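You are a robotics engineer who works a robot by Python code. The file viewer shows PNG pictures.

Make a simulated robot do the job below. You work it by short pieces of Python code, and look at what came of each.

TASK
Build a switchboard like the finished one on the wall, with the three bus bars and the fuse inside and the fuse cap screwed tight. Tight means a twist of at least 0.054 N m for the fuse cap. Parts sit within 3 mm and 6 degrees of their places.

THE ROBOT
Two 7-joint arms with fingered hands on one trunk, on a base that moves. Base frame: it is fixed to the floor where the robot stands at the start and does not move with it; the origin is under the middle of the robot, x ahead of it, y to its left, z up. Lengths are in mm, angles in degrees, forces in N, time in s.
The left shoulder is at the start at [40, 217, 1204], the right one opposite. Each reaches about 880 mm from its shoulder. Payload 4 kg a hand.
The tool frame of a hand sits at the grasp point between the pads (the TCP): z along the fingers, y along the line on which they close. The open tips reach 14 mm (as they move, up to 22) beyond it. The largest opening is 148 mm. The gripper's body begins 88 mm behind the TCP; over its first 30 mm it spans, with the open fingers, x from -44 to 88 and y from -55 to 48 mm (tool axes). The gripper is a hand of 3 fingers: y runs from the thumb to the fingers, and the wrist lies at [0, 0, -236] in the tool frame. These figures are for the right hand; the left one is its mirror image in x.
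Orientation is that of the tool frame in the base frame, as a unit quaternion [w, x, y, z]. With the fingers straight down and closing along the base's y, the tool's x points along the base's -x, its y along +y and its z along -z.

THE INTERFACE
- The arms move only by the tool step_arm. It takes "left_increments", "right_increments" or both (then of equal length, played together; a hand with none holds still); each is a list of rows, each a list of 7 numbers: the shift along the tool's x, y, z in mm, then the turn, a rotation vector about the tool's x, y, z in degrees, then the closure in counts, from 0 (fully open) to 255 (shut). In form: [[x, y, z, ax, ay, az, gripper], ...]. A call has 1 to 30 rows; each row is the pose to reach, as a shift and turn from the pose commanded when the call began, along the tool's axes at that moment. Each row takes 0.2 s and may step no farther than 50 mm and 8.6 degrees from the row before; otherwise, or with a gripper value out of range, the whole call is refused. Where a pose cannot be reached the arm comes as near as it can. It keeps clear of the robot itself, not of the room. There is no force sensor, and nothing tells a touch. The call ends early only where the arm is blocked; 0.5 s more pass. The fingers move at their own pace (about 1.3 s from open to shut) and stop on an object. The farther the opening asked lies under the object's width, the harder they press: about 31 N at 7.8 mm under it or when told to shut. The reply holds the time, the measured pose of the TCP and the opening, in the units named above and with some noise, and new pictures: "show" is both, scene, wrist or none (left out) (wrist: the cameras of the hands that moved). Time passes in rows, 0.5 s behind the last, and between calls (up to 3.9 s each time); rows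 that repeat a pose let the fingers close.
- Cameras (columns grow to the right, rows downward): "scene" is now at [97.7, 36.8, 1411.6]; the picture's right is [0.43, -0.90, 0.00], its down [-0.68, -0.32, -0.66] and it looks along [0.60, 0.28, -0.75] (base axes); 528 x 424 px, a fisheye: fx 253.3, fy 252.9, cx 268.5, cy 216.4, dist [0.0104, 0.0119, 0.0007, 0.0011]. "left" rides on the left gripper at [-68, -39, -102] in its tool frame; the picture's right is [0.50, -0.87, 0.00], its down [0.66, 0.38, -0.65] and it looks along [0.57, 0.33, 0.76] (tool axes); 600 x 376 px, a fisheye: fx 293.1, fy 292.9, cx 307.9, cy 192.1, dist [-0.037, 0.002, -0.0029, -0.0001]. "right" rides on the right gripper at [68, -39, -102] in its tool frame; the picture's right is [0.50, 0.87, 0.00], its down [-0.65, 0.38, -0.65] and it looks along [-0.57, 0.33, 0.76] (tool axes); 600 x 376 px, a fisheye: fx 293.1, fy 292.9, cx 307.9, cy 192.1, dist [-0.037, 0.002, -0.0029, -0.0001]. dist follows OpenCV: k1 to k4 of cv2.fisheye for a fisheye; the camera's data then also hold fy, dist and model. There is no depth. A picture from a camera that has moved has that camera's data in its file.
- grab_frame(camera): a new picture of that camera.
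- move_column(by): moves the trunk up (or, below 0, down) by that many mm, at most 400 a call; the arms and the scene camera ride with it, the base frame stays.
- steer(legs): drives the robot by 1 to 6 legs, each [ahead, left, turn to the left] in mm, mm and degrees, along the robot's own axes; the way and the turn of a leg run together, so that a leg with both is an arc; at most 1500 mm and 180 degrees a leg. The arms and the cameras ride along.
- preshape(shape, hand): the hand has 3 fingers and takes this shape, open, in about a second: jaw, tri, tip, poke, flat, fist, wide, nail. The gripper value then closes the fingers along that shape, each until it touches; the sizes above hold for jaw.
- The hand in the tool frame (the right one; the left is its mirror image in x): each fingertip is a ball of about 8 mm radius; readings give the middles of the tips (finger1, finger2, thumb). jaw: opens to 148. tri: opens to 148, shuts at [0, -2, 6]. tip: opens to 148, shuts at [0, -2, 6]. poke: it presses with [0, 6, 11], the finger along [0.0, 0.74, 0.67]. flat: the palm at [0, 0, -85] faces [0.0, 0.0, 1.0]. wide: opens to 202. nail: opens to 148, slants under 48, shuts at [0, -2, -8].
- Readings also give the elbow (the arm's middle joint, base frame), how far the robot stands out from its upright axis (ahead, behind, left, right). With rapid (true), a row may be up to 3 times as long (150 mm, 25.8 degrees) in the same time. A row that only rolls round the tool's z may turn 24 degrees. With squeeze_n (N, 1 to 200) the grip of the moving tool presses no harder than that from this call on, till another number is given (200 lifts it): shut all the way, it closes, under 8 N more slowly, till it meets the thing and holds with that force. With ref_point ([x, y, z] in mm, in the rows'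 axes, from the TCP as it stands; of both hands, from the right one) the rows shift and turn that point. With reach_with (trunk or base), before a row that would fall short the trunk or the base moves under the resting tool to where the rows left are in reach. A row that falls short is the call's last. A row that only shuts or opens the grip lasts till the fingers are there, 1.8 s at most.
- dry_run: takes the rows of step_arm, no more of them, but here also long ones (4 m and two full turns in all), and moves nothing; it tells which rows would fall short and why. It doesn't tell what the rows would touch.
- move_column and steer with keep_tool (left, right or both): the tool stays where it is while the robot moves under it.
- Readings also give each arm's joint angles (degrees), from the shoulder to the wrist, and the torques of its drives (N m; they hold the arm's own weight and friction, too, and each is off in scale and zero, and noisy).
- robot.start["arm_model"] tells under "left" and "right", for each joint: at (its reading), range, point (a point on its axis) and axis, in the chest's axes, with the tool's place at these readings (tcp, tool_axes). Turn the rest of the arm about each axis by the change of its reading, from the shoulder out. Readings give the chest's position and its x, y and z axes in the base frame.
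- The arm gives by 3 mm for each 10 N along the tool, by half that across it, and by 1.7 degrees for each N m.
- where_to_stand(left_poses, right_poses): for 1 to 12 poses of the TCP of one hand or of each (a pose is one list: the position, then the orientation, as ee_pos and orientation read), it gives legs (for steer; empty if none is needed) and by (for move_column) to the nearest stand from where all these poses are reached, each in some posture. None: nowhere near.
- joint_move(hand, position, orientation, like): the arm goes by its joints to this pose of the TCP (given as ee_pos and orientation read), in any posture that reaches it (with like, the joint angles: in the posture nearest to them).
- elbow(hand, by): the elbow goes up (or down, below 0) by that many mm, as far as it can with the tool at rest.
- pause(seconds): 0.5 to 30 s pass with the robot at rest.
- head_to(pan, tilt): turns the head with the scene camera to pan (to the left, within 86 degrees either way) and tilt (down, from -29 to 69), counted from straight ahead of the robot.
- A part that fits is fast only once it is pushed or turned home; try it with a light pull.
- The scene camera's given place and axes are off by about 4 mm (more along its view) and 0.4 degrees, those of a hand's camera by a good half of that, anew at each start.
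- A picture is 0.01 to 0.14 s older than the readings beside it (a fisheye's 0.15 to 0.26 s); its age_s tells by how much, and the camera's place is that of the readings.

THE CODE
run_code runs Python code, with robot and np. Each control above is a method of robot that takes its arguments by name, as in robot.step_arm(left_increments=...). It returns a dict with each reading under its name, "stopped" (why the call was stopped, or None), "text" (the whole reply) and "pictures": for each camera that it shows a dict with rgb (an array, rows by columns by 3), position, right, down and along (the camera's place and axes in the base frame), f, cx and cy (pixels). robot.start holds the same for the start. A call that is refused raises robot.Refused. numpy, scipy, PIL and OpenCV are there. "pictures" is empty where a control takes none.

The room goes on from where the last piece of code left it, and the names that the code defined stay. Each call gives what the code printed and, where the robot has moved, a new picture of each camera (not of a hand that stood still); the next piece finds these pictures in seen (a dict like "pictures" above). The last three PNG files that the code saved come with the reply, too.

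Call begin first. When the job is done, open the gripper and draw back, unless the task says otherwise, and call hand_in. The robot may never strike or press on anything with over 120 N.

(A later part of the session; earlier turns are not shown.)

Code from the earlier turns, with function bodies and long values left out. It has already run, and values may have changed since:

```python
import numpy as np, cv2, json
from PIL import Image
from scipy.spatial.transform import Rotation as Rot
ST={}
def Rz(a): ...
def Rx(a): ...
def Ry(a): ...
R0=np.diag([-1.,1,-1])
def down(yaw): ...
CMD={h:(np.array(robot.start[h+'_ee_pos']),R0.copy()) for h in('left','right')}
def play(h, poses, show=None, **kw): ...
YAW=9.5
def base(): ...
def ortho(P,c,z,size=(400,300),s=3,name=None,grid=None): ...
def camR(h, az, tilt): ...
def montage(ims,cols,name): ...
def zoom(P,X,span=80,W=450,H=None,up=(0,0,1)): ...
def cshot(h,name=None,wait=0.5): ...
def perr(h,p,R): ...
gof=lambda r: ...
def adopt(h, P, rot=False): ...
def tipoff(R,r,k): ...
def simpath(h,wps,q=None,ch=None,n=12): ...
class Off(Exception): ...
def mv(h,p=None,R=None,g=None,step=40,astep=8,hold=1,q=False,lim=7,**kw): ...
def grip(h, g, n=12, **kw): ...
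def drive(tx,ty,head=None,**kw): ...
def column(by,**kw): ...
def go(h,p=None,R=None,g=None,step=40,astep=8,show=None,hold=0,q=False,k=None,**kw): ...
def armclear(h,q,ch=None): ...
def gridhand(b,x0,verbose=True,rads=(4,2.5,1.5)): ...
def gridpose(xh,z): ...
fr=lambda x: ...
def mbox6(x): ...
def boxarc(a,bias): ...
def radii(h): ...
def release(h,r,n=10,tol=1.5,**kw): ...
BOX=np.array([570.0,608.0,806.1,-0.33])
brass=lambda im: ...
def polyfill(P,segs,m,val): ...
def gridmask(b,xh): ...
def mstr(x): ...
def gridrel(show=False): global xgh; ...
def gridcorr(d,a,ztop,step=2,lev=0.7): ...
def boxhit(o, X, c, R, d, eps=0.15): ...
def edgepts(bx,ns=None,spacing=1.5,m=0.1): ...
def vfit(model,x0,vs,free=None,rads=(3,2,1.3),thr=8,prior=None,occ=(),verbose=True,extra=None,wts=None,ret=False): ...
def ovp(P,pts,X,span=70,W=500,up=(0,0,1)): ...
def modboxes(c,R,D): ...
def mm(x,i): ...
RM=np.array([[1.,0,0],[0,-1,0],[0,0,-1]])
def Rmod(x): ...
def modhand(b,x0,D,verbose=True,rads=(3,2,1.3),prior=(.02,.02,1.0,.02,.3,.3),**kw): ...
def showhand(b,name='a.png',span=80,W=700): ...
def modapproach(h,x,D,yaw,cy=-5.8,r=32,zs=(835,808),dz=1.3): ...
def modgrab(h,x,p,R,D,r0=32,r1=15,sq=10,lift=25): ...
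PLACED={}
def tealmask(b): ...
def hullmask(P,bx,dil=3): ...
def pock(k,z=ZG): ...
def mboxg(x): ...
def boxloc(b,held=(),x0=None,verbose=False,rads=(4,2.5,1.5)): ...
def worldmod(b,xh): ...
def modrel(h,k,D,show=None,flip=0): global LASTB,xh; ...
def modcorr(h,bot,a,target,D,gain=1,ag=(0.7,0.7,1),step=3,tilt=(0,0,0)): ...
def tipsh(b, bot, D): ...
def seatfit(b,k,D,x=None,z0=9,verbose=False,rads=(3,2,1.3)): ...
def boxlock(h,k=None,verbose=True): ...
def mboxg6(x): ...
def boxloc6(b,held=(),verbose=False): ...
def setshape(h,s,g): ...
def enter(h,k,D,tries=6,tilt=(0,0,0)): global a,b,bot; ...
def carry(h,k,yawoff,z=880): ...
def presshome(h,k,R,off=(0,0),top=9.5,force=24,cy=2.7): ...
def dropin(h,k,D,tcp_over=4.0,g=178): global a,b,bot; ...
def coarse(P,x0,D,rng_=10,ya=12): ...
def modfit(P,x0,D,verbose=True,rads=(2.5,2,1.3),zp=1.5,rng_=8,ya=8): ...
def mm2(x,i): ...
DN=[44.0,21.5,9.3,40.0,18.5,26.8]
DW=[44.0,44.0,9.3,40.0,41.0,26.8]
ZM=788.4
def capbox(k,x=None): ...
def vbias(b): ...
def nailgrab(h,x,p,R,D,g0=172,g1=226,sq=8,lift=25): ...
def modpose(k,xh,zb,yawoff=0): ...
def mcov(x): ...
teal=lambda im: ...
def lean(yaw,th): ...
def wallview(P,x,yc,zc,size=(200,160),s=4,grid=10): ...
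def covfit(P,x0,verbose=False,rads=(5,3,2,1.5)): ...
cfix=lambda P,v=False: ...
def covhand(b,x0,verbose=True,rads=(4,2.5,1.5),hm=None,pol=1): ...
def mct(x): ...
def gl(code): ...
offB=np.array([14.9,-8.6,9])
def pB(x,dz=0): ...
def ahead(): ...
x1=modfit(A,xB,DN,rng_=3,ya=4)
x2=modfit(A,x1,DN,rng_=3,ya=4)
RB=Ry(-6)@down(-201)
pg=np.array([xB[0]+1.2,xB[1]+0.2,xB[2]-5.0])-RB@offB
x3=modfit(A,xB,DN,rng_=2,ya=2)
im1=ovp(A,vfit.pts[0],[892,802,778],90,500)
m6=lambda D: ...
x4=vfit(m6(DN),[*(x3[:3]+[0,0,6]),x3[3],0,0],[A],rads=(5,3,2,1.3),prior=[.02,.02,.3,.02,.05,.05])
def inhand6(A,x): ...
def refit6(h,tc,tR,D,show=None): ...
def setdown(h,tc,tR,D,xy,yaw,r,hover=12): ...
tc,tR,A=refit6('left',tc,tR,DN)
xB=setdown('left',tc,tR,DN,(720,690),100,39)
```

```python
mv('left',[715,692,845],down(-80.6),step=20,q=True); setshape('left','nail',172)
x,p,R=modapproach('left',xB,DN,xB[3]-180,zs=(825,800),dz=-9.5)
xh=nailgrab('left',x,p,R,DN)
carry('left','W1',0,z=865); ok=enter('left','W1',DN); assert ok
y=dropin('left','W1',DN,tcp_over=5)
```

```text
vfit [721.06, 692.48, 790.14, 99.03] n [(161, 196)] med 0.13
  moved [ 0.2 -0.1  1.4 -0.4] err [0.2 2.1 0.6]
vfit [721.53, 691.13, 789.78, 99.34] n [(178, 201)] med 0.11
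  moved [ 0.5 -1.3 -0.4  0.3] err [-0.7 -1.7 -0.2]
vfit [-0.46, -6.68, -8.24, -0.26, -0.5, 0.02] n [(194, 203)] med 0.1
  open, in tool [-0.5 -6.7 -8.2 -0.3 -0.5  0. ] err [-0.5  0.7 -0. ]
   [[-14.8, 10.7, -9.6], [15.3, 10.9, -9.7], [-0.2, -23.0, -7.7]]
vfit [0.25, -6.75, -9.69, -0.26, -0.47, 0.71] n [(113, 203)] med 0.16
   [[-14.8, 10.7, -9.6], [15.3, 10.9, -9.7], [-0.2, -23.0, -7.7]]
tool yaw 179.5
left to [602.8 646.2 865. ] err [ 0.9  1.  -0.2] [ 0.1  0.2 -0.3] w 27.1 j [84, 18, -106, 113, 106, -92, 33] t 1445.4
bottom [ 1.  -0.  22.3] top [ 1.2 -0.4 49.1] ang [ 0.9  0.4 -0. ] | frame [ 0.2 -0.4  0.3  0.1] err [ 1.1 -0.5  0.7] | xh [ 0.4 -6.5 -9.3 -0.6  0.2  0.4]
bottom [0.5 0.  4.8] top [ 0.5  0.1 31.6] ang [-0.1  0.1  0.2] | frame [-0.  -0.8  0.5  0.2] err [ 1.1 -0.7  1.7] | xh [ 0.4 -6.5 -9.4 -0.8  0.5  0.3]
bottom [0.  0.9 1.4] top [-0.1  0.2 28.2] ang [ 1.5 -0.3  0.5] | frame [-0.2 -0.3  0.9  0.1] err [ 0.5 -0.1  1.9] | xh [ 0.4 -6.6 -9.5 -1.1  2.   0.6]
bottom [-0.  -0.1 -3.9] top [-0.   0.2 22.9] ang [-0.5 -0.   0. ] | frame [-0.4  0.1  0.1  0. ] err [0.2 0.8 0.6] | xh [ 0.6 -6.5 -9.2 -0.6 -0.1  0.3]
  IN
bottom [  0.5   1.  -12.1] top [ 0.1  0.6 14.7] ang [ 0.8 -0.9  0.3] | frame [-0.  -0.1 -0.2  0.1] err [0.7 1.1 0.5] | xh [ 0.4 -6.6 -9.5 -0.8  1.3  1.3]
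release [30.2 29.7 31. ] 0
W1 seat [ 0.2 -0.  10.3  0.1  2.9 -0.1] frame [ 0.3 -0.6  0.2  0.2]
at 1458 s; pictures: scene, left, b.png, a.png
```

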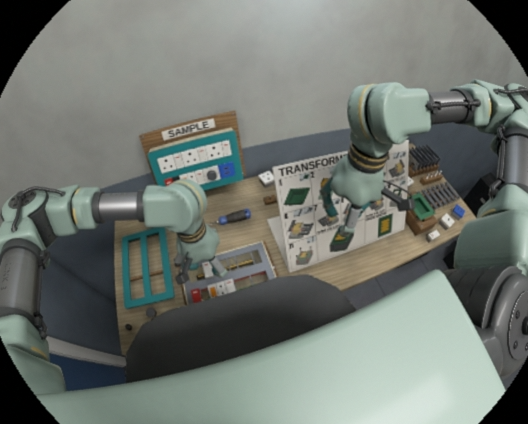

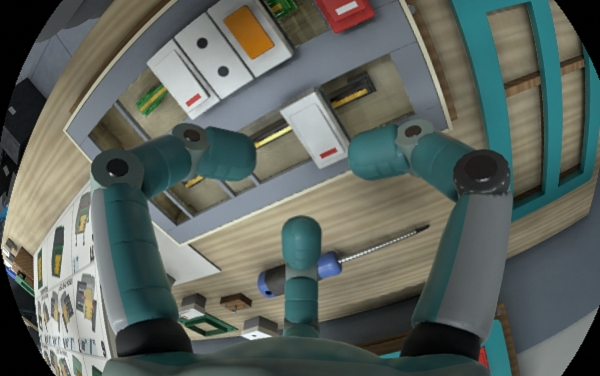

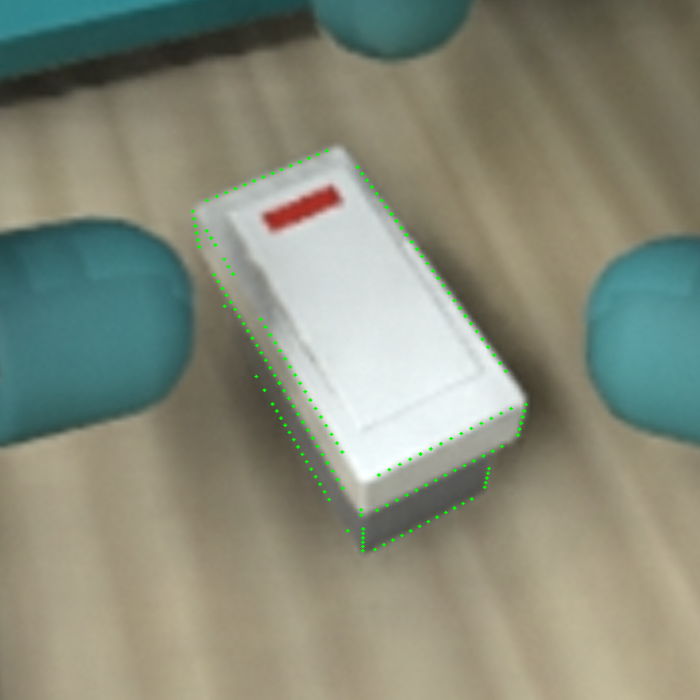

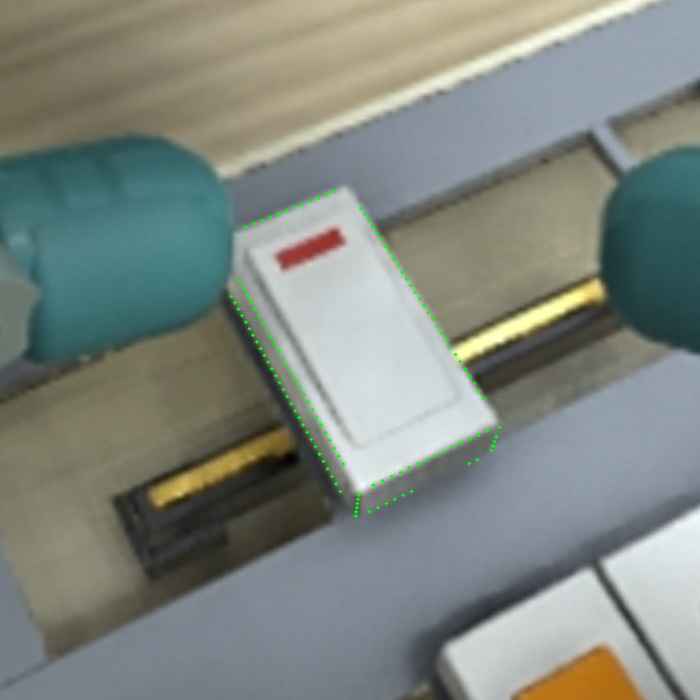

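```python
presshome('left','W1',down(180+BOX[3]),off=(-5,0),top=9.3); PLACED['W1']=1
p,R=CMD['left']; mv('left',[p[0],p[1],900],step=20,q=True); mv('left',[560,900,1000],down(-160),g=200,step=35,q=True)
column(112); print(CMD['left'][0],CMD['right'][0])
drive(170,80)
mv('right',[640,-100,1000],down(-30),step=30,q=True); setshape('right','jaw',gof(65)); mv('right',[680,-80,900],camR('right',0,12),step=25)
r1=cshot('right','r1'); Image.fromarray(ortho(r1,(690,-80),788.5,(260,200),4,grid=20)).save('a.png')
mv('right',[510,-150,900],camR('right',0,12),step=25)
r2=cshot('right','r2'); Image.fromarray(ortho(r2,(520,-160),788.5,(300,160),4,grid=20)).save('b.png')
```

```text
true [598.5 651.8 838.8] true-cmd [0.3 1.7 0.2] frame [ 0.9 -0.1  0.3  0.2]
  press z 829.6 true 833.6 (over grid 27.8) F 13 [[-5.4, 3.3, 6.9], [6.3, 3.6, 5.8], [0.2, -5.4, 5.7]]
  press z 825.9 true 833.4 (over grid 27.6) F 25 [[-5.4, 3.3, 6.9], [6.3, 3.6, 5.8], [0.2, -5.4, 5.7]]
column None [-504.0, 2.0] [ 219.2  611.5 1334.5]
[ 562.5  900.1 1112. ] [ 520.7  357.  1133.8]
base [167.2  80.5  10.1] None t 1481.6
right to [680. -80. 900.] err [ 1.8 -2.1 -0.2] [-0.1 -0.2  0.1] w 114.8 j [78, 24, -109, 73, 121, -85, 12] t 1488.2
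right to [ 510. -150.  900.] err [ 1.1 -1.2 -0.7] [-0.1 -0.2  0.1] w 114.8 j [78, 47, -116, 115, 101, -79, 34] t 1490.9
at 1491 s; pictures: scene, right, left, a.png, b.png
```

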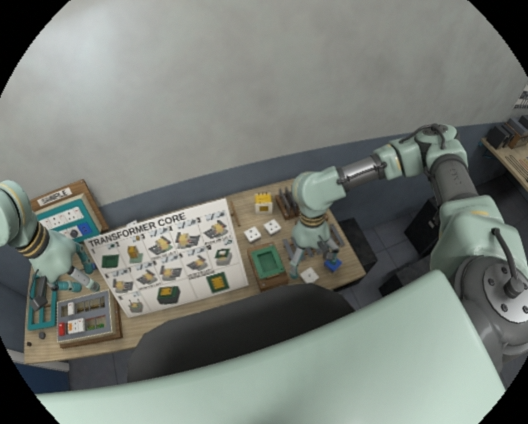

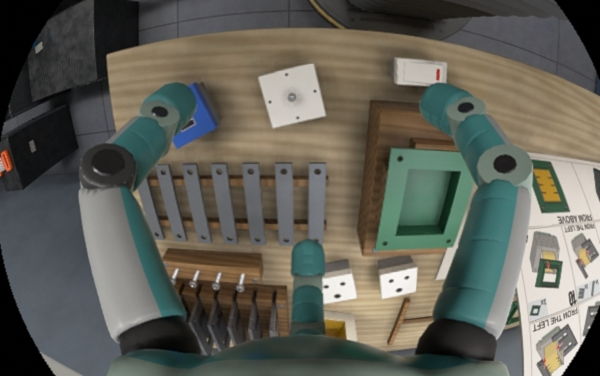

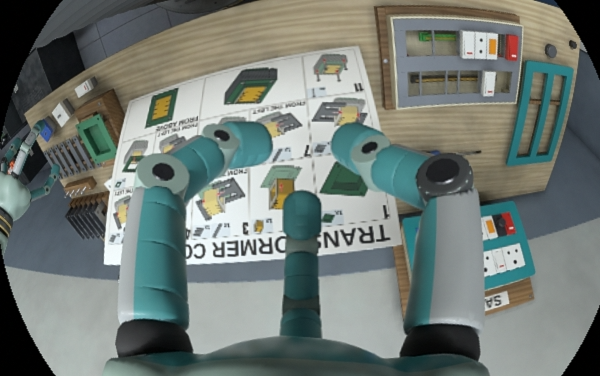

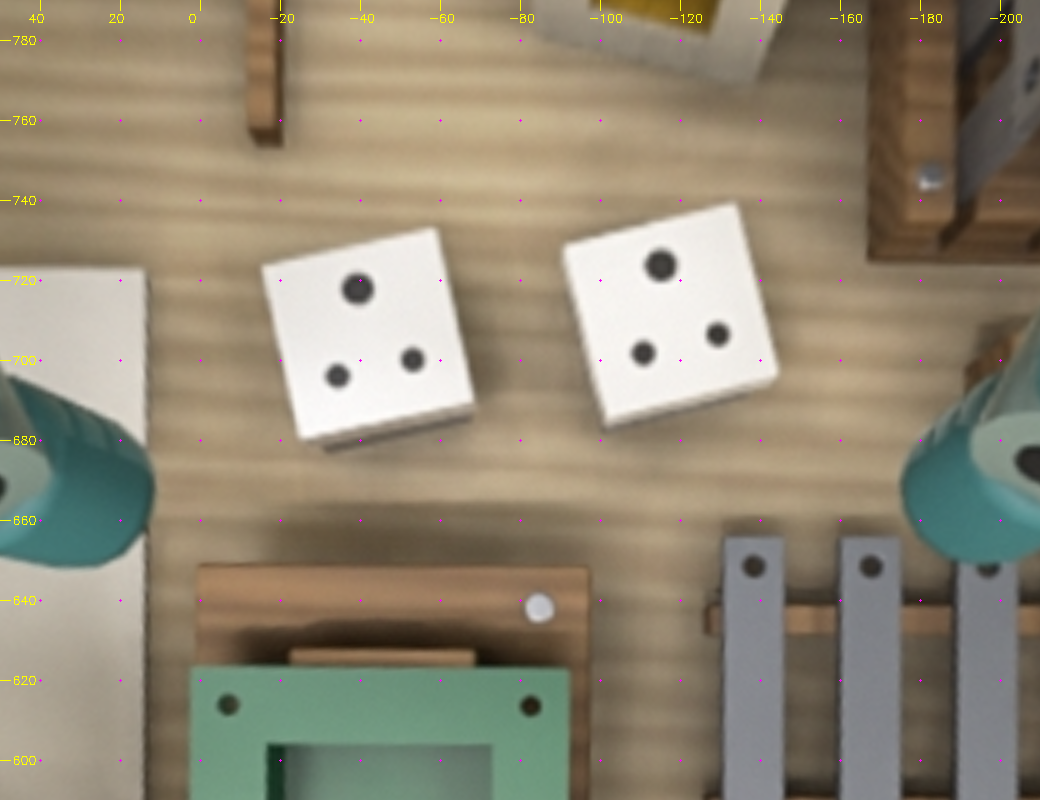

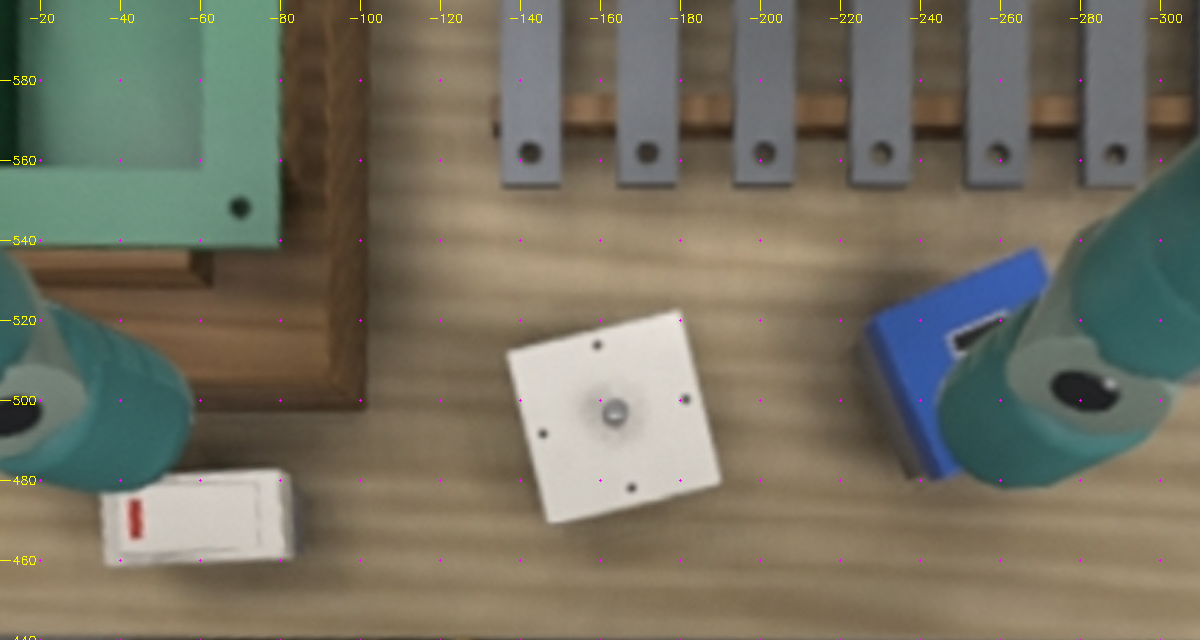

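```python
RM0=RM.copy()
def widepick(h,x,D,caz,yaw,zs=(850,822),r=39,sh=1.5,depth=3.8,sq=8,lift=25,g1=210,Rl=np.eye(3),show=True,pre=None):
    # caz: direction of the middle digit relative to the module's own x; yaw: hand yaw now
    global RM
    x=np.array(x,float); dy=yaw-x[3]
    def pose(x,z):
        R=Rl@down(x[3]+dy); e=Rz(x[3]+caz)@np.array([1.,0,0]); return np.array([x[0],x[1],z])+e*sh-R@np.array([0,0,9.]),R
    for z in zs:
        p,R=pose(x,z-9); mv(h,p,R,g=gof(r),step=15,q=True)
        if z==zs[0]: grip(h,gof(r),squeeze_n=8)
        A=cshot(h); y=modfit(A,[x[0],x[1],ZM,x[3]],D,rng_=5,ya=6); e=A['tool'][0]-CMD[h][0]; print('  moved',(y-x).round(1),'err',e.round(1))
        if np.hypot(*(y-x)[:2])>5: Image.fromarray(ovp(A,vfit.pts[0],[x[0],x[1],778],90,700)).save('a.png'); raise Off('module not where expected')
        x=y; CMD[h]=(A['tool'][0].copy(),CMD[h][1])
    Image.fromarray(ovp(A,vfit.pts[0],[x[0],x[1],778],110,600)).save('b.png')
    p,R=pose(x,x[2]-depth); RM=R.T@Rz(x[3])
    mv(h,p+[0,0,8],R,step=6,q=True); mv(h,p,R,step=4,q=True)
    A=cshot(h); A['hm']=tealmask(A); t=R.T@(x[:3]-p); xh=modhand(A,[*t,0,0,0],D,prior=(.02,.02,0.7,.02,3,3)); e=A['tool'][0]-p; print('  open, in tool',xh.round(1),'want',t.round(1),'err',e.round(1))
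    d=(xh[:3]-t)*[1,1,0.7]; assert np.abs(d).max()<3.5
    if np.abs(d).max()>0.8: p=p+R@d; mv(h,p,R,q=True)
    play(h,[(p,R,g) for g in list(range(gof(r)+6,g1,6))+[g1]*3],squeeze_n=sq); print('  ',grip(h,g1).round(1).tolist())
    mv(h,p+[0,0,lift],step=5,q=True); b=cshot(h); b['hm']=tealmask(b); xh=modhand(b,[*t,*xh[3:]],D,rads=(5,3,2,1.3)); print('  ',ST[h+'_fingertips']); showhand(b,span=110); return xh
xa=modfit(r1,[706.5,-42,ZM,12.5],DW); xb_=modfit(r1,[711.5,-117.5,ZM,13.5],DW); xD=modfit(r2,[471,-58,ZM,92],DN); xR=modfit(r2,[496,-163,ZM,14],DW)
print(simpath('right',[((690,-80,900),down(-47.5)),((706,-41,793),down(-47.5))]))
mv('right',[680,-80,900],down(-47.5),g=gof(39),step=25,q=True)
xh=widepick('right',xa,DW,90,xa[3]-60); print(armclear('right',ST['right_joint angles']))
```

```text
vfit [705.92, -42.07, 790.56, 12.45] n [(149, 153)] med 0.09
vfit [713.69, -118.32, 786.91, 14.22] n [(208, 212)] med 0.27
vfit [470.63, -59.21, 791.77, 92.37] n [(65, 93)] med 0.12
vfit [495.94, -163.67, 788.65, 13.75] n [(93, 93)] med 0.07
[(0, [79, 28, -110, 84, 103, -76, 39], [540.0, -280.0, 1259.0]), (0, [66, 15, -108, 59, 99, -68, 27], [536.0, -203.0, 1180.0])]
vfit [704.81, -43.83, 790.38, 12.51] n [(187, 187)] med 0.23
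  moved [-1.7 -2.3  2.   0.1] err [ 0.4 -0.1  0.3]
vfit [705.77, -42.7, 789.86, 12.44] n [(189, 189)] med 0.12
  moved [ 1.   1.1 -0.5 -0.1] err [ 1.3 -0.6 -0.7]
vfit [-0.64, -0.79, 5.23, 0.2, 0.02, -0.04] n [(194, 223)] med 0.08
  open, in tool [-0.6 -0.8  5.2  0.2  0.  -0. ] want [-1.3 -0.7  5.2] err [-0.3  0.5  0.2]
   [[24.0, 13.8, 5.8], [-26.8, 15.7, 4.8], [0.8, -33.4, 5.6]]
vfit [0.43, -0.98, 5.22, -0.53, 0.1, -1.17] n [(147, 216)] med 0.16
   [[24.0, 13.8, 5.8], [-26.8, 15.7, 4.8], [0.8, -33.4, 5.6]]
[337, 76, 68]
at 1506 s; pictures: scene, right, b.png, a.png
```

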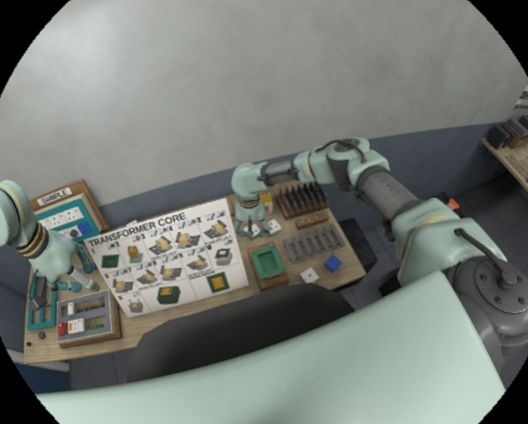

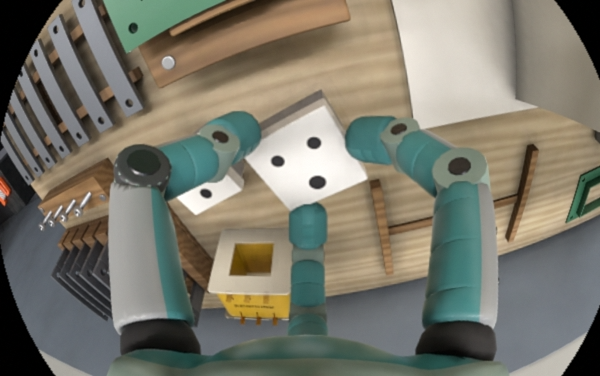

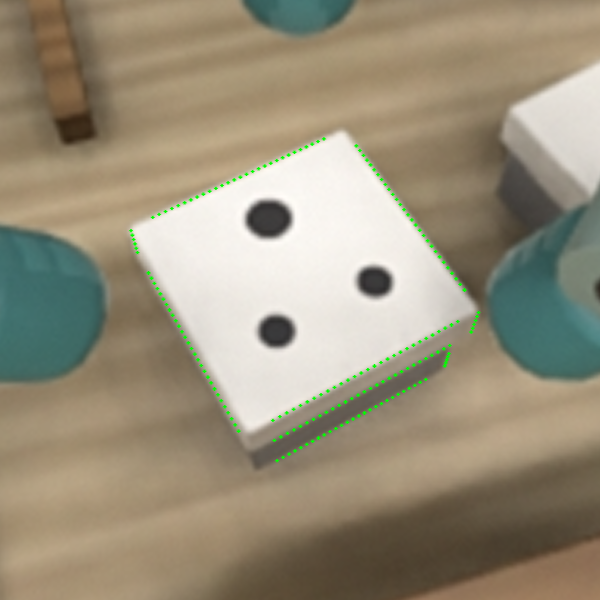

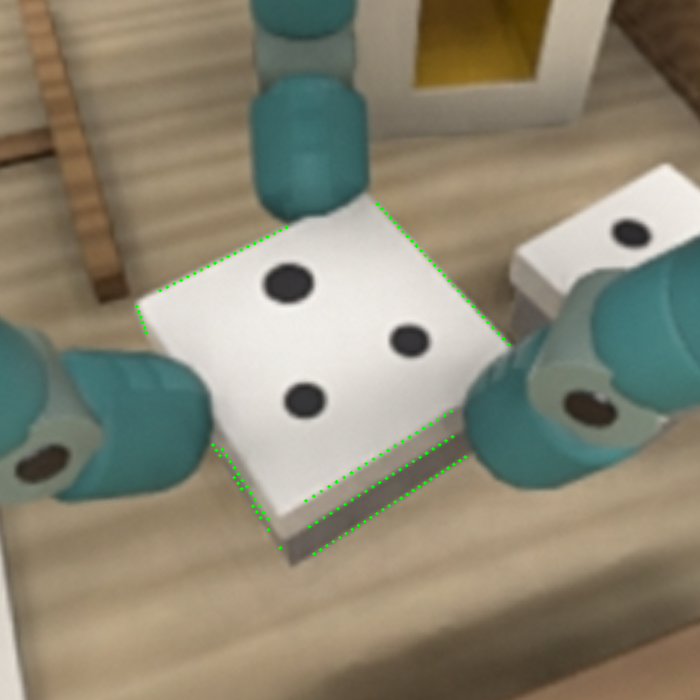

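```python
def tobox(via=None,yaw=None,bx=150,by=640):
    p,R=CMD['right']; R=R if yaw is None else down(yaw); x0,y0,_=base()
    mv('right',[p[0],p[1],870],step=12,q=True)
    if via is not None: mv('right',via,step=25,q=True)
    mv('right',[x0+400,y0-200,1080],R,step=25,astep=6,q=True); drive(bx,by)
    p,R=CMD['right']; mv('right',[560,580,1070],step=25,q=True)
def carry2(h,k,z=875):
    p,R=modpose(k,xh,22,0); print('tool yaw',np.degrees(np.arctan2(*(R@R0.T)[[1,0],0])).round(1))
    mv(h,[p[0],p[1],z],R,step=25,astep=6); b=cshot(h); CMD[h]=(b['tool'][0].copy(),R); mv(h,p,R,step=12,q=True)
tobox(via=[690,-100,900]); carry2('right','S1'); bot,a,b=modrel('right','S1',DW,'a.png')
```

```text
base [152.9 647.3  10.1] None t 1515.1
tool yaw -60.8
right to [604.5 686.6 875. ] err [2.1 2.8 0.4] [-0.2 -0.3  0. ] w 48.4 j [78, 3, -114, 82, 101, -74, 76] t 1519.4
fit [568.84, 608.62, 806.89, -0.42] n [192] of 534 med 0.09
vfit [0.58, -1.57, 5.3, -0.6, 0.74, -1.74] n [(128, 190)] med 0.17
bottom [ 1.1 -1.4 22. ] top [ 1.2 -1.  48.8] ang [-1.   0.1  0.1] | frame [-1.2  0.6  0.8 -0.1] err [ 0.8 -0.3  0.7] | xh [ 0.6 -1.6  5.3 -0.6  0.7 -1.7]
at 1521 s; pictures: scene, right, left, a.png
```

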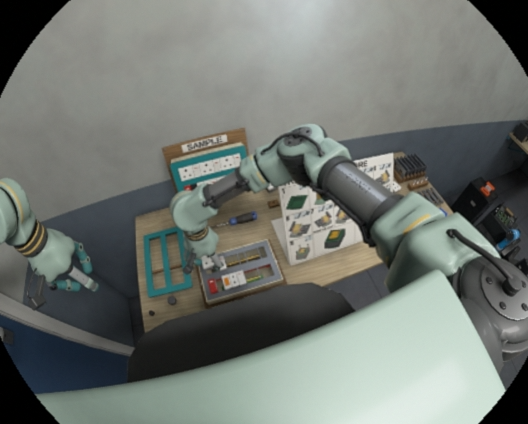

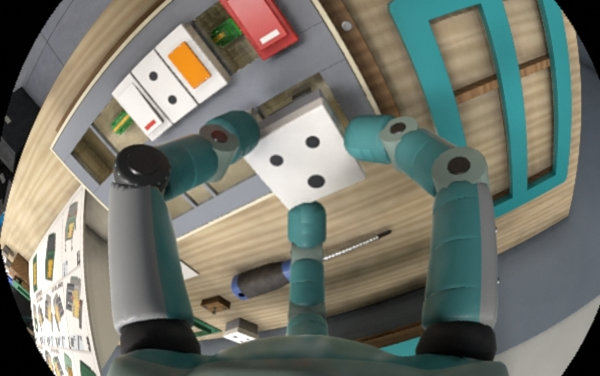

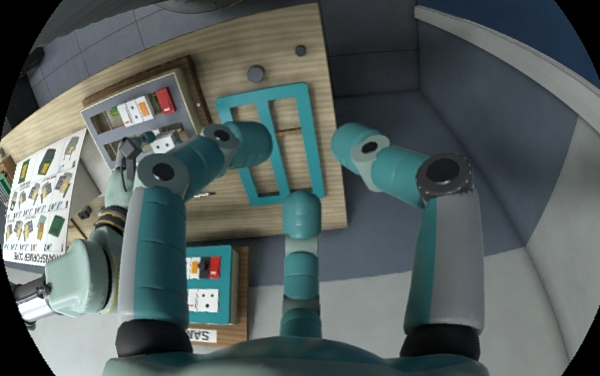

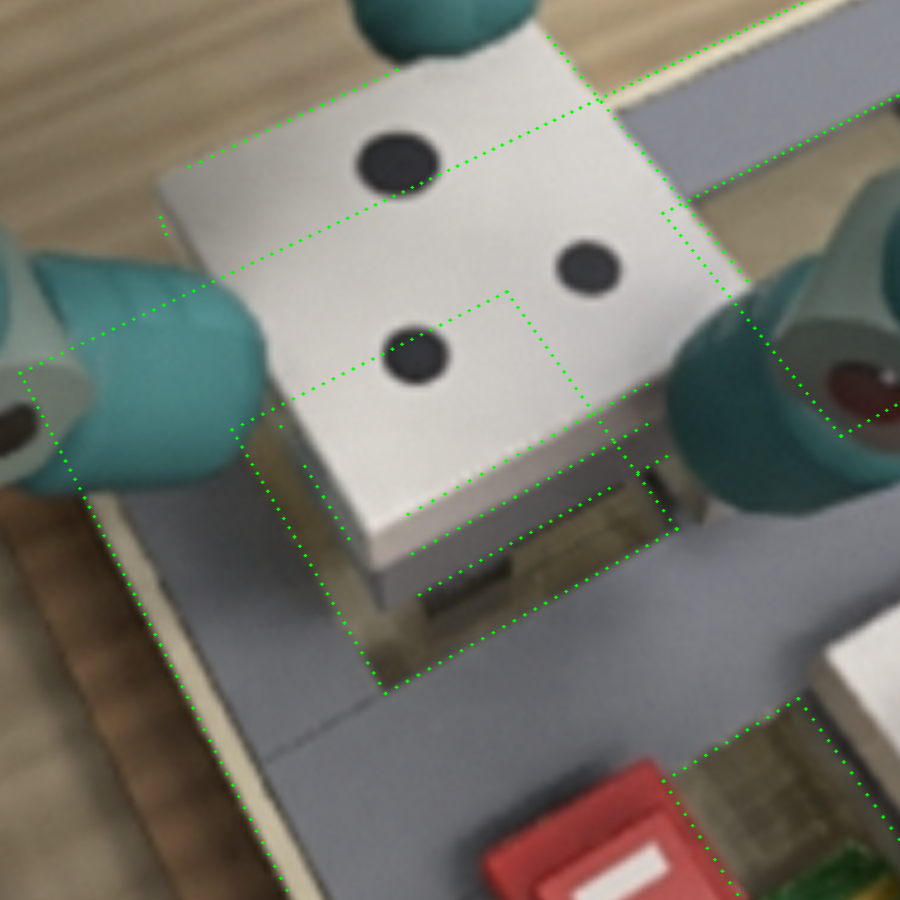

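```python
def enter(h,k,D,tries=6,tilt=(0,0,0),first=True):
    global bot,a,b
    if first: bot,a,b=modrel(h,k,D)
    B0=vbias(b); zc=b['tool'][1].T@(worldmod(b,xh)[0]-b['tool'][0])
    modcorr(h,bot,a,B0+[0,0,4],D,ag=(1,1,1),step=4,tilt=tilt); bot,a,b=modrel(h,k,D)
    modcorr(h,bot,a,B0+[0,0,1.5],D,gain=0.7,ag=(.5,.5,.7),step=2,tilt=tilt); bot,a,b=modrel(h,k,D)
    for i in range(tries):
        modcorr(h,bot,a,B0+[0,0,-3.3],D,gain=0.55,ag=(.2,.2,.3),step=1,tilt=tilt); bot,a,b=modrel(h,k,D)
        if bot[2]<-2.4: print('  IN'); return True
        p,R=CMD[h]
        if bot[2]<-1.3:
            go(h,p+[0,0,-1.5],step=1,hold=1,q=True); bot,a,b=modrel(h,k,D)
            if bot[2]<-2.5: print('  IN'); return True
        c,Rw=worldmod(b,xh); v=c-Rw[:,2]*D[5]-b['position']; e=(bot-v*max(bot[2],-1.0)/v[2]-B0)*[1,1,0]; print('  blocked, offset',e.round(2))
        n=np.linalg.norm(e); s=-e*(1+0.7/max(n,0.2))
        go(h,p+s+[0,0,0.8],step=0.6,hold=1,q=True); bot,a,b=modrel(h,k,D)
        if bot[2]<-1.5:
            go(h,p-e+[0,0,-1.5],step=1,hold=1,q=True); bot,a,b=modrel(h,k,D)
            if bot[2]<-2.6: print('  IN'); return True
        p,R=CMD[h]; go(h,p+[0,0,4],step=2,hold=1,q=True); bot,a,b=modrel(h,k,D)
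    return False
ok=enter('right','S1',DW,first=False,tilt=(-0.3,0,0)); assert ok
y=dropin('right','S1',DW,tcp_over=21,g=gof(37))
```

```text
bottom [-0.3 -0.3  4.5] top [-0.4 -0.4 31.3] ang [ 0.2 -0.1  0.1] | frame [-1.4  1.1  0.1 -0.1] err [-0.3  0.1  0.8] | xh [ 0.3 -1.6  5.6 -0.5  0.3 -1.2]
bottom [ 0.1 -0.1  0.7] top [ 0.   0.3 27.5] ang [-0.9 -0.2  0.8] | frame [-1.1  2.4  0.4 -0.1] err [0.2 1.5 0.1] | xh [ 0.7 -1.6  5.4 -1.2  0.8 -2.1]
bottom [-0.1  0.3 -3.7] top [-0.1  1.  23.1] ang [-1.5  0.  -0.3] | frame [-0.5  1.1  0.7 -0.2] err [ 0.8  0.8 -0.1] | xh [ 0.9 -1.6  5.3 -0.6  1.2 -2.5]
  IN
bottom [ -0.6   0.4 -10.4] top [-0.6  0.7 16.4] ang [-0.7  0.1  0. ] | frame [-1.8 -0.7  1.6 -0.1] err [-1.1 -0.9  1. ] | xh [ 0.7 -1.8  4.9 -0.9  0.7 -1.7]
release [36.5 36.4 36. ] 0
S1 seat [ 0.1 -1.   8.5  0.5  0.9 -1.6] frame [-0.4  0.1  1.1 -0.1]
at 1532 s; pictures: scene, right, a.png
```

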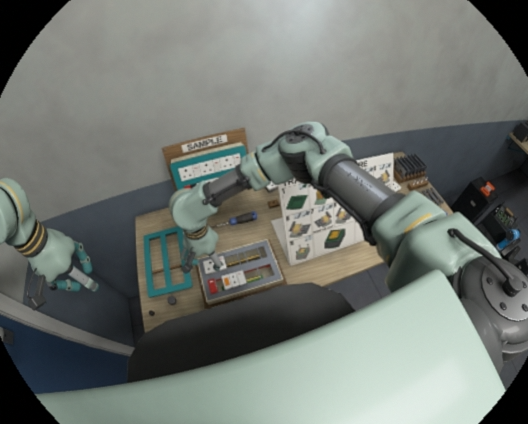

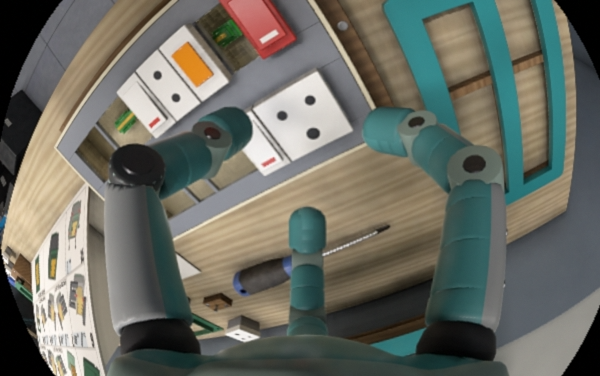

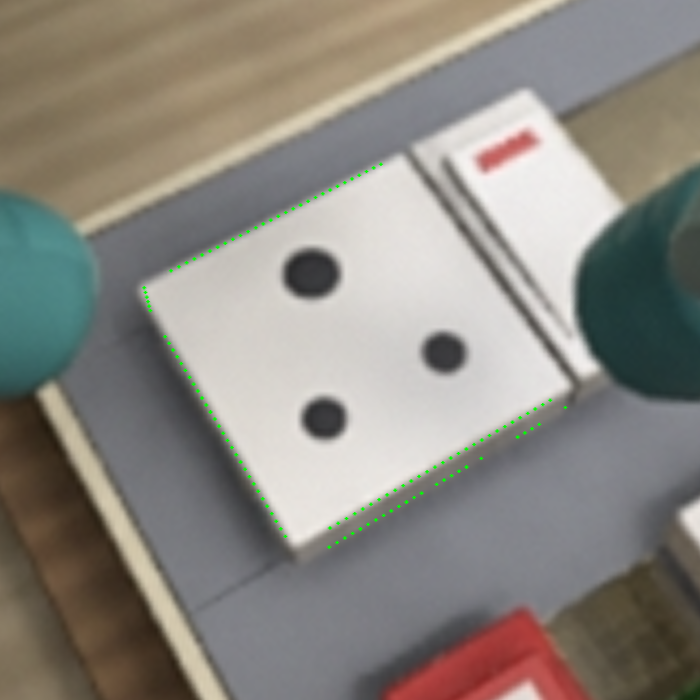

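```python
presshome('right','S1',down(-60),top=9.3,cy=0); PLACED['S1']=1
p,R=CMD['right']; mv('right',[p[0],p[1],900],step=20,q=True)
Rv=camR('right',0,-32); pv=np.array([610,560,965])-Rv@np.array([68,-39,-102.]); print(pv,[ (pv+tipoff(Rv,60,k)).round() for k in('f1','f2','th')]); print(simpath('right',[(pv,Rv)]))
mv('right',pv+[-40,0,0],Rv,g=gof(60),step=25,q=True); mv('right',pv,step=10); print(ahead() if 0 else ST['stands out'][0]+base()[0])
s1=cshot('right','s1'); Image.fromarray(zoom(s1,[835,555,915],150,1000,500)).save('a.png')
```

```text
true [604.3 685.8 839.1] true-cmd [ 0.9 -0.8  0.5] frame [-1.2  0.5  1.3 -0.2]
  press z 829.6 true 831.3 (over grid 25.5) F 6 [[6.5, 3.8, 6.1], [-6.5, 4.1, 5.9], [-0.2, -4.7, 5.2]]
  press z 825.6 true 831.0 (over grid 25.2) F 18 [[6.5, 3.8, 6.1], [-6.5, 4.1, 5.9], [-0.2, -4.7, 5.2]]
  press z 823.3 true 830.8 (over grid 25.0) F 25 [[6.5, 3.8, 6.1], [-6.5, 4.1, 5.9], [-0.2, -4.7, 5.2]]
[730.5 559.8 920. ] [array([785., 560., 947.]), array([708., 612., 899.]), array([708., 508., 899.])]
[(0, [82, 20, -120, 96, 60, -71, 61], [543.0, 331.0, 1268.0])]
right to [730.5 559.8 920. ] err [-0.3  1.9  1. ] [-0.1 -0.2  0.1] w 101.0 j [84, 20, -122, 97, 60, -70, 64] t 1549.7
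792.9386624773699
at 1550 s; pictures: scene, right, a.png
```

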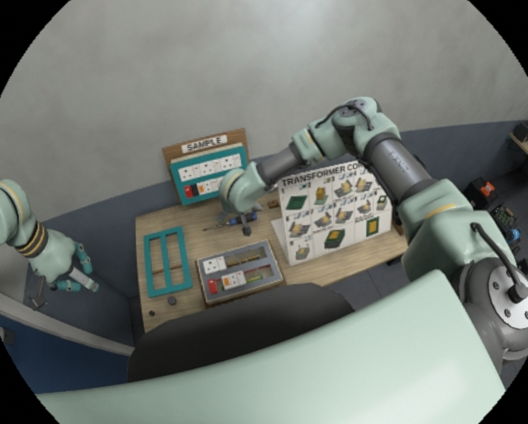

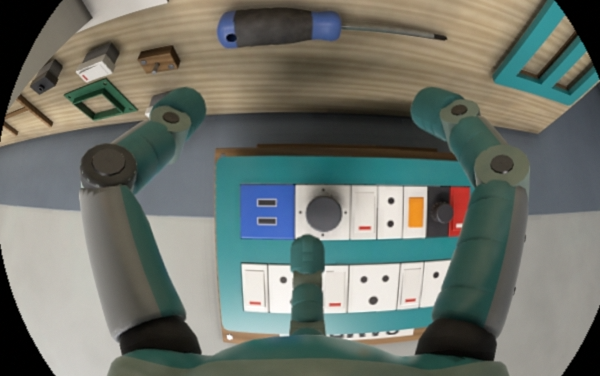

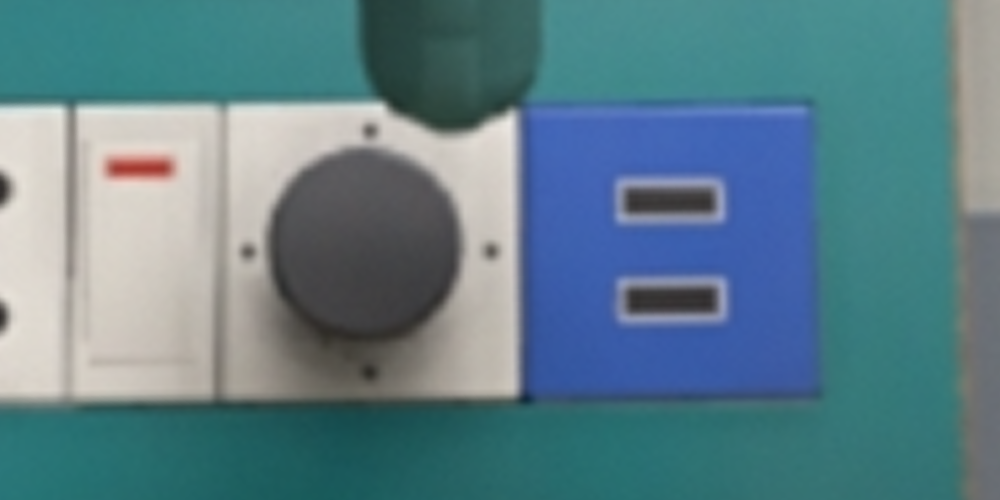

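```python
def toright(bx=170,by=60):
    p,R=CMD['right']; x0,y0,_=base()
    mv('right',[min(p[0],600),p[1],max(p[2],900)],step=25,q=True); mv('right',[x0+400,y0-180,1080],down(-30),step=35,q=True); drive(bx,by)
toright()
def campose(h,az,tilt,c): R=camR(h,az,tilt); return np.array(c,float)-R@np.array([68 if h=='right' else -68,-39,-102.]),R
RV=[]
for az,tilt,dist,z in ((13.75,-8,125,925),(-76.25,-5,115,935)):
    c=np.array([496,-163.7,0])-Rz(az)@np.array([dist,0,0])+[0,0,z]; p,R=campose('right',az,tilt,c); print(p,[(p+tipoff(R,70,k)).round() for k in('f1','f2','th')],simpath('right',[(p,R)]))
```

```text
base [170.7  48.   10.6] None t 1557.3
[ 463.8 -171.8  834.9] [array([ 532., -155.,  839.]), array([ 417., -121.,  824.]), array([ 445., -239.,  824.])] [(0, [70, 48, -130, 130, 50, -73, 53], [464.0, -413.0, 1218.0])]
[ 489.1 -136.5  840.2] [array([ 506., -205.,  840.]), array([540., -89., 831.]), array([ 422., -118.,  831.])] [(0, [76, 34, -130, 122, 71, -76, 143], [524.0, -343.0, 1234.0])]
at 1557 s; pictures: scene, right, left
```

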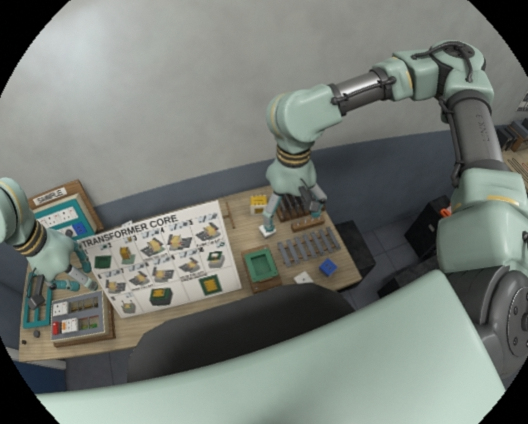

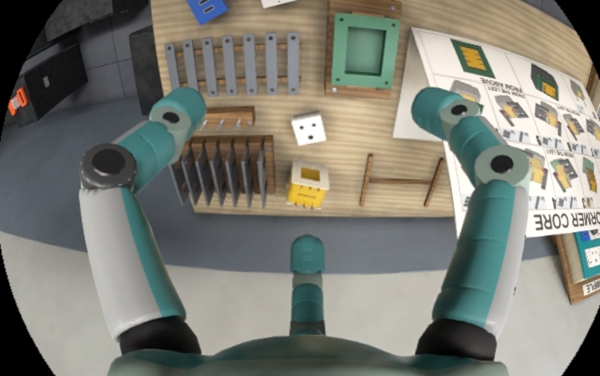

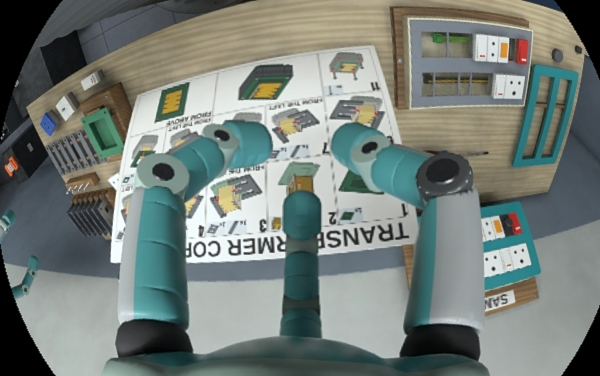

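```python
RV=[]; grip('right',gof(55))
for az,tilt,dist,z in ((13.75,-10,125,915),(103.75,-10,125,915)):
    c=np.array([496,-163.7,0])-Rz(az)@np.array([dist,0,0])+[0,0,z]; p,R=campose('right',az,tilt,c); print(p,[(p+tipoff(R,55,k)).round() for k in('f1','f2','th')])
    mv('right',[p[0],p[1],880],R,step=25,q=True); mv('right',p,R,step=15,q=True); RV.append(cshot('right')); RV.append(cshot('right'))
ims=[]
for P in RV:
    P['hm']=tealmask(P); x=modfit(P,xR,DW,rng_=4,ya=2,verbose=False)
    y=vfit(lambda y,i:modboxes(y[:3],Rz(y[3]),[44,44,9.3,y[4],y[5],26.8]),[*x,40.5,40.5],[P],rads=(2,1.3),prior=[.02,.02,.3,.02,.02,.02]); ims.append(ovp(P,vfit.pts[0],[496,-163.7,778],80,500))
montage(ims[::2],2,'a.png')
```

```text
[ 466.8 -171.1  828.2] [array([ 520., -158.,  832.]), array([ 430., -131.,  817.]), array([ 453., -224.,  817.])]
[ 503.4 -192.9  828.2] [array([ 490., -139.,  832.]), array([ 463., -229.,  817.]), array([ 556., -207.,  817.])]
vfit [495.59, -164.28, 791.2, 13.53, 42.47, 39.66] n [(182, 204)] med 0.1
vfit [495.4, -164.27, 791.22, 13.67, 41.92, 39.69] n [(180, 203)] med 0.06
vfit [497.34, -164.41, 791.32, 13.54, 40.77, 40.81] n [(188, 202)] med 0.07
vfit [497.36, -164.48, 791.41, 13.59, 40.86, 40.72] n [(191, 202)] med 0.09
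at 1570 s; pictures: scene, right, a.png
```

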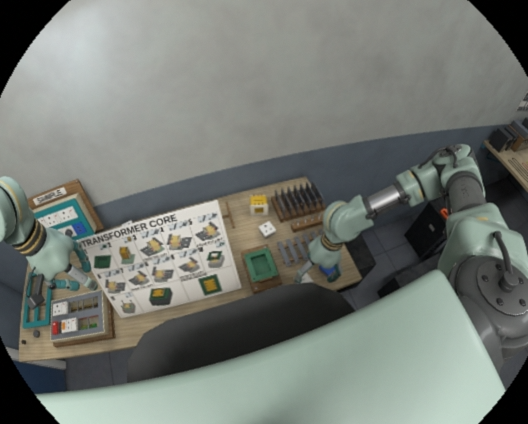

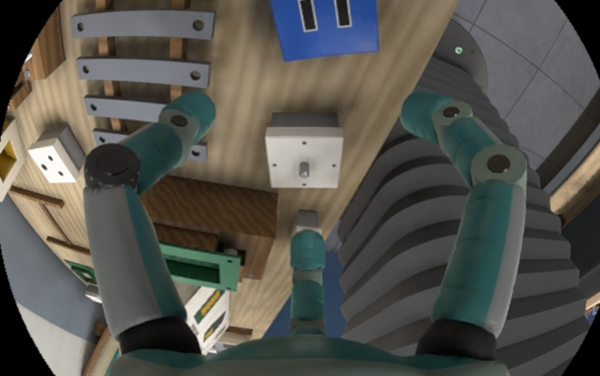

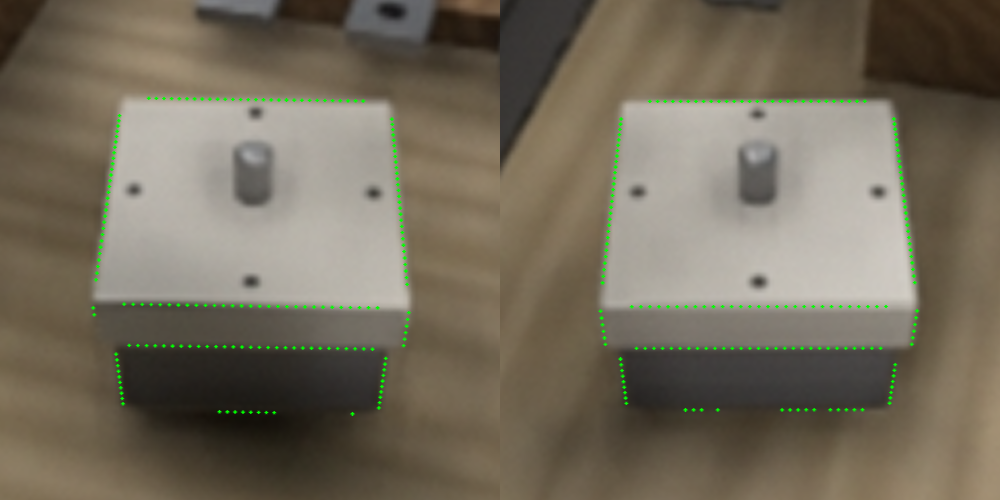

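```python
xR=np.array([496.4,-164.3,ZM,103.6])
mv('right',[500,-170,875],down(103.6),g=gof(39),step=20,q=True)
xh=widepick('right',xR,DW,-90,103.6)
tobox(yaw=0); carry2('right','REG'); bot,a,b=modrel('right','REG',DW,'c.png')
```

```text
vfit [497.95, -163.74, 791.32, 103.65] n [(169, 188)] med 0.12
  moved [0.6 1.3 0.  0.4] err [ 0.9 -1.1 -0.4]
vfit [498.97, -163.51, 791.22, 103.42] n [(164, 189)] med 0.11
  moved [ 1.1  0.4  0.  -1.1] err [0.8 1.2 0.4]
vfit [-0.49, 1.11, 3.57, 0.03, -0.66, -1.28] n [(205, 235)] med 0.21
  open, in tool [-0.5  1.1  3.6  0.  -0.7 -1.3] want [0.  1.5 5.2] err [-1.5 -0.9 -0.9]
   [[28.6, 15.1, 5.5], [-28.9, 13.8, 5.4], [0.1, -29.9, 5.0]]
vfit [-0.95, 0.85, 8.03, -0.75, -4.44, 0.85] n [(117, 190)] med 0.1
   [[28.6, 15.1, 5.5], [-28.9, 13.8, 5.4], [0.1, -30.1, 4.0]]
base [146.8 635.1  11.2] None t 1594.4
tool yaw -1.0
right to [535.8 574.2 875. ] err [-2.9  1.5 -0.1] [ 0.1  0.2 -0.1] w 50.8 j [85, 14, -127, 109, 90, -71, 35] t 1598.5
fit [568.83, 608.75, 806.38, -0.44] n [140] of 482 med 0.09
vfit [0.93, -0.98, 3.35, -0.44, -1.58, -0.41] n [(142, 190)] med 0.06
bottom [ 0.6 -4.6 27.5] top [ 0.1 -3.3 54.3] ang [-2.8 -1.  -0.3] | frame [-1.2  0.8  0.3 -0.2] err [ 0.8 -1.   0.8] | xh [ 0.9 -1.   3.4 -0.4 -1.6 -0.4]
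at 1601 s; pictures: scene, right, left, b.png, a.png, c.png
```

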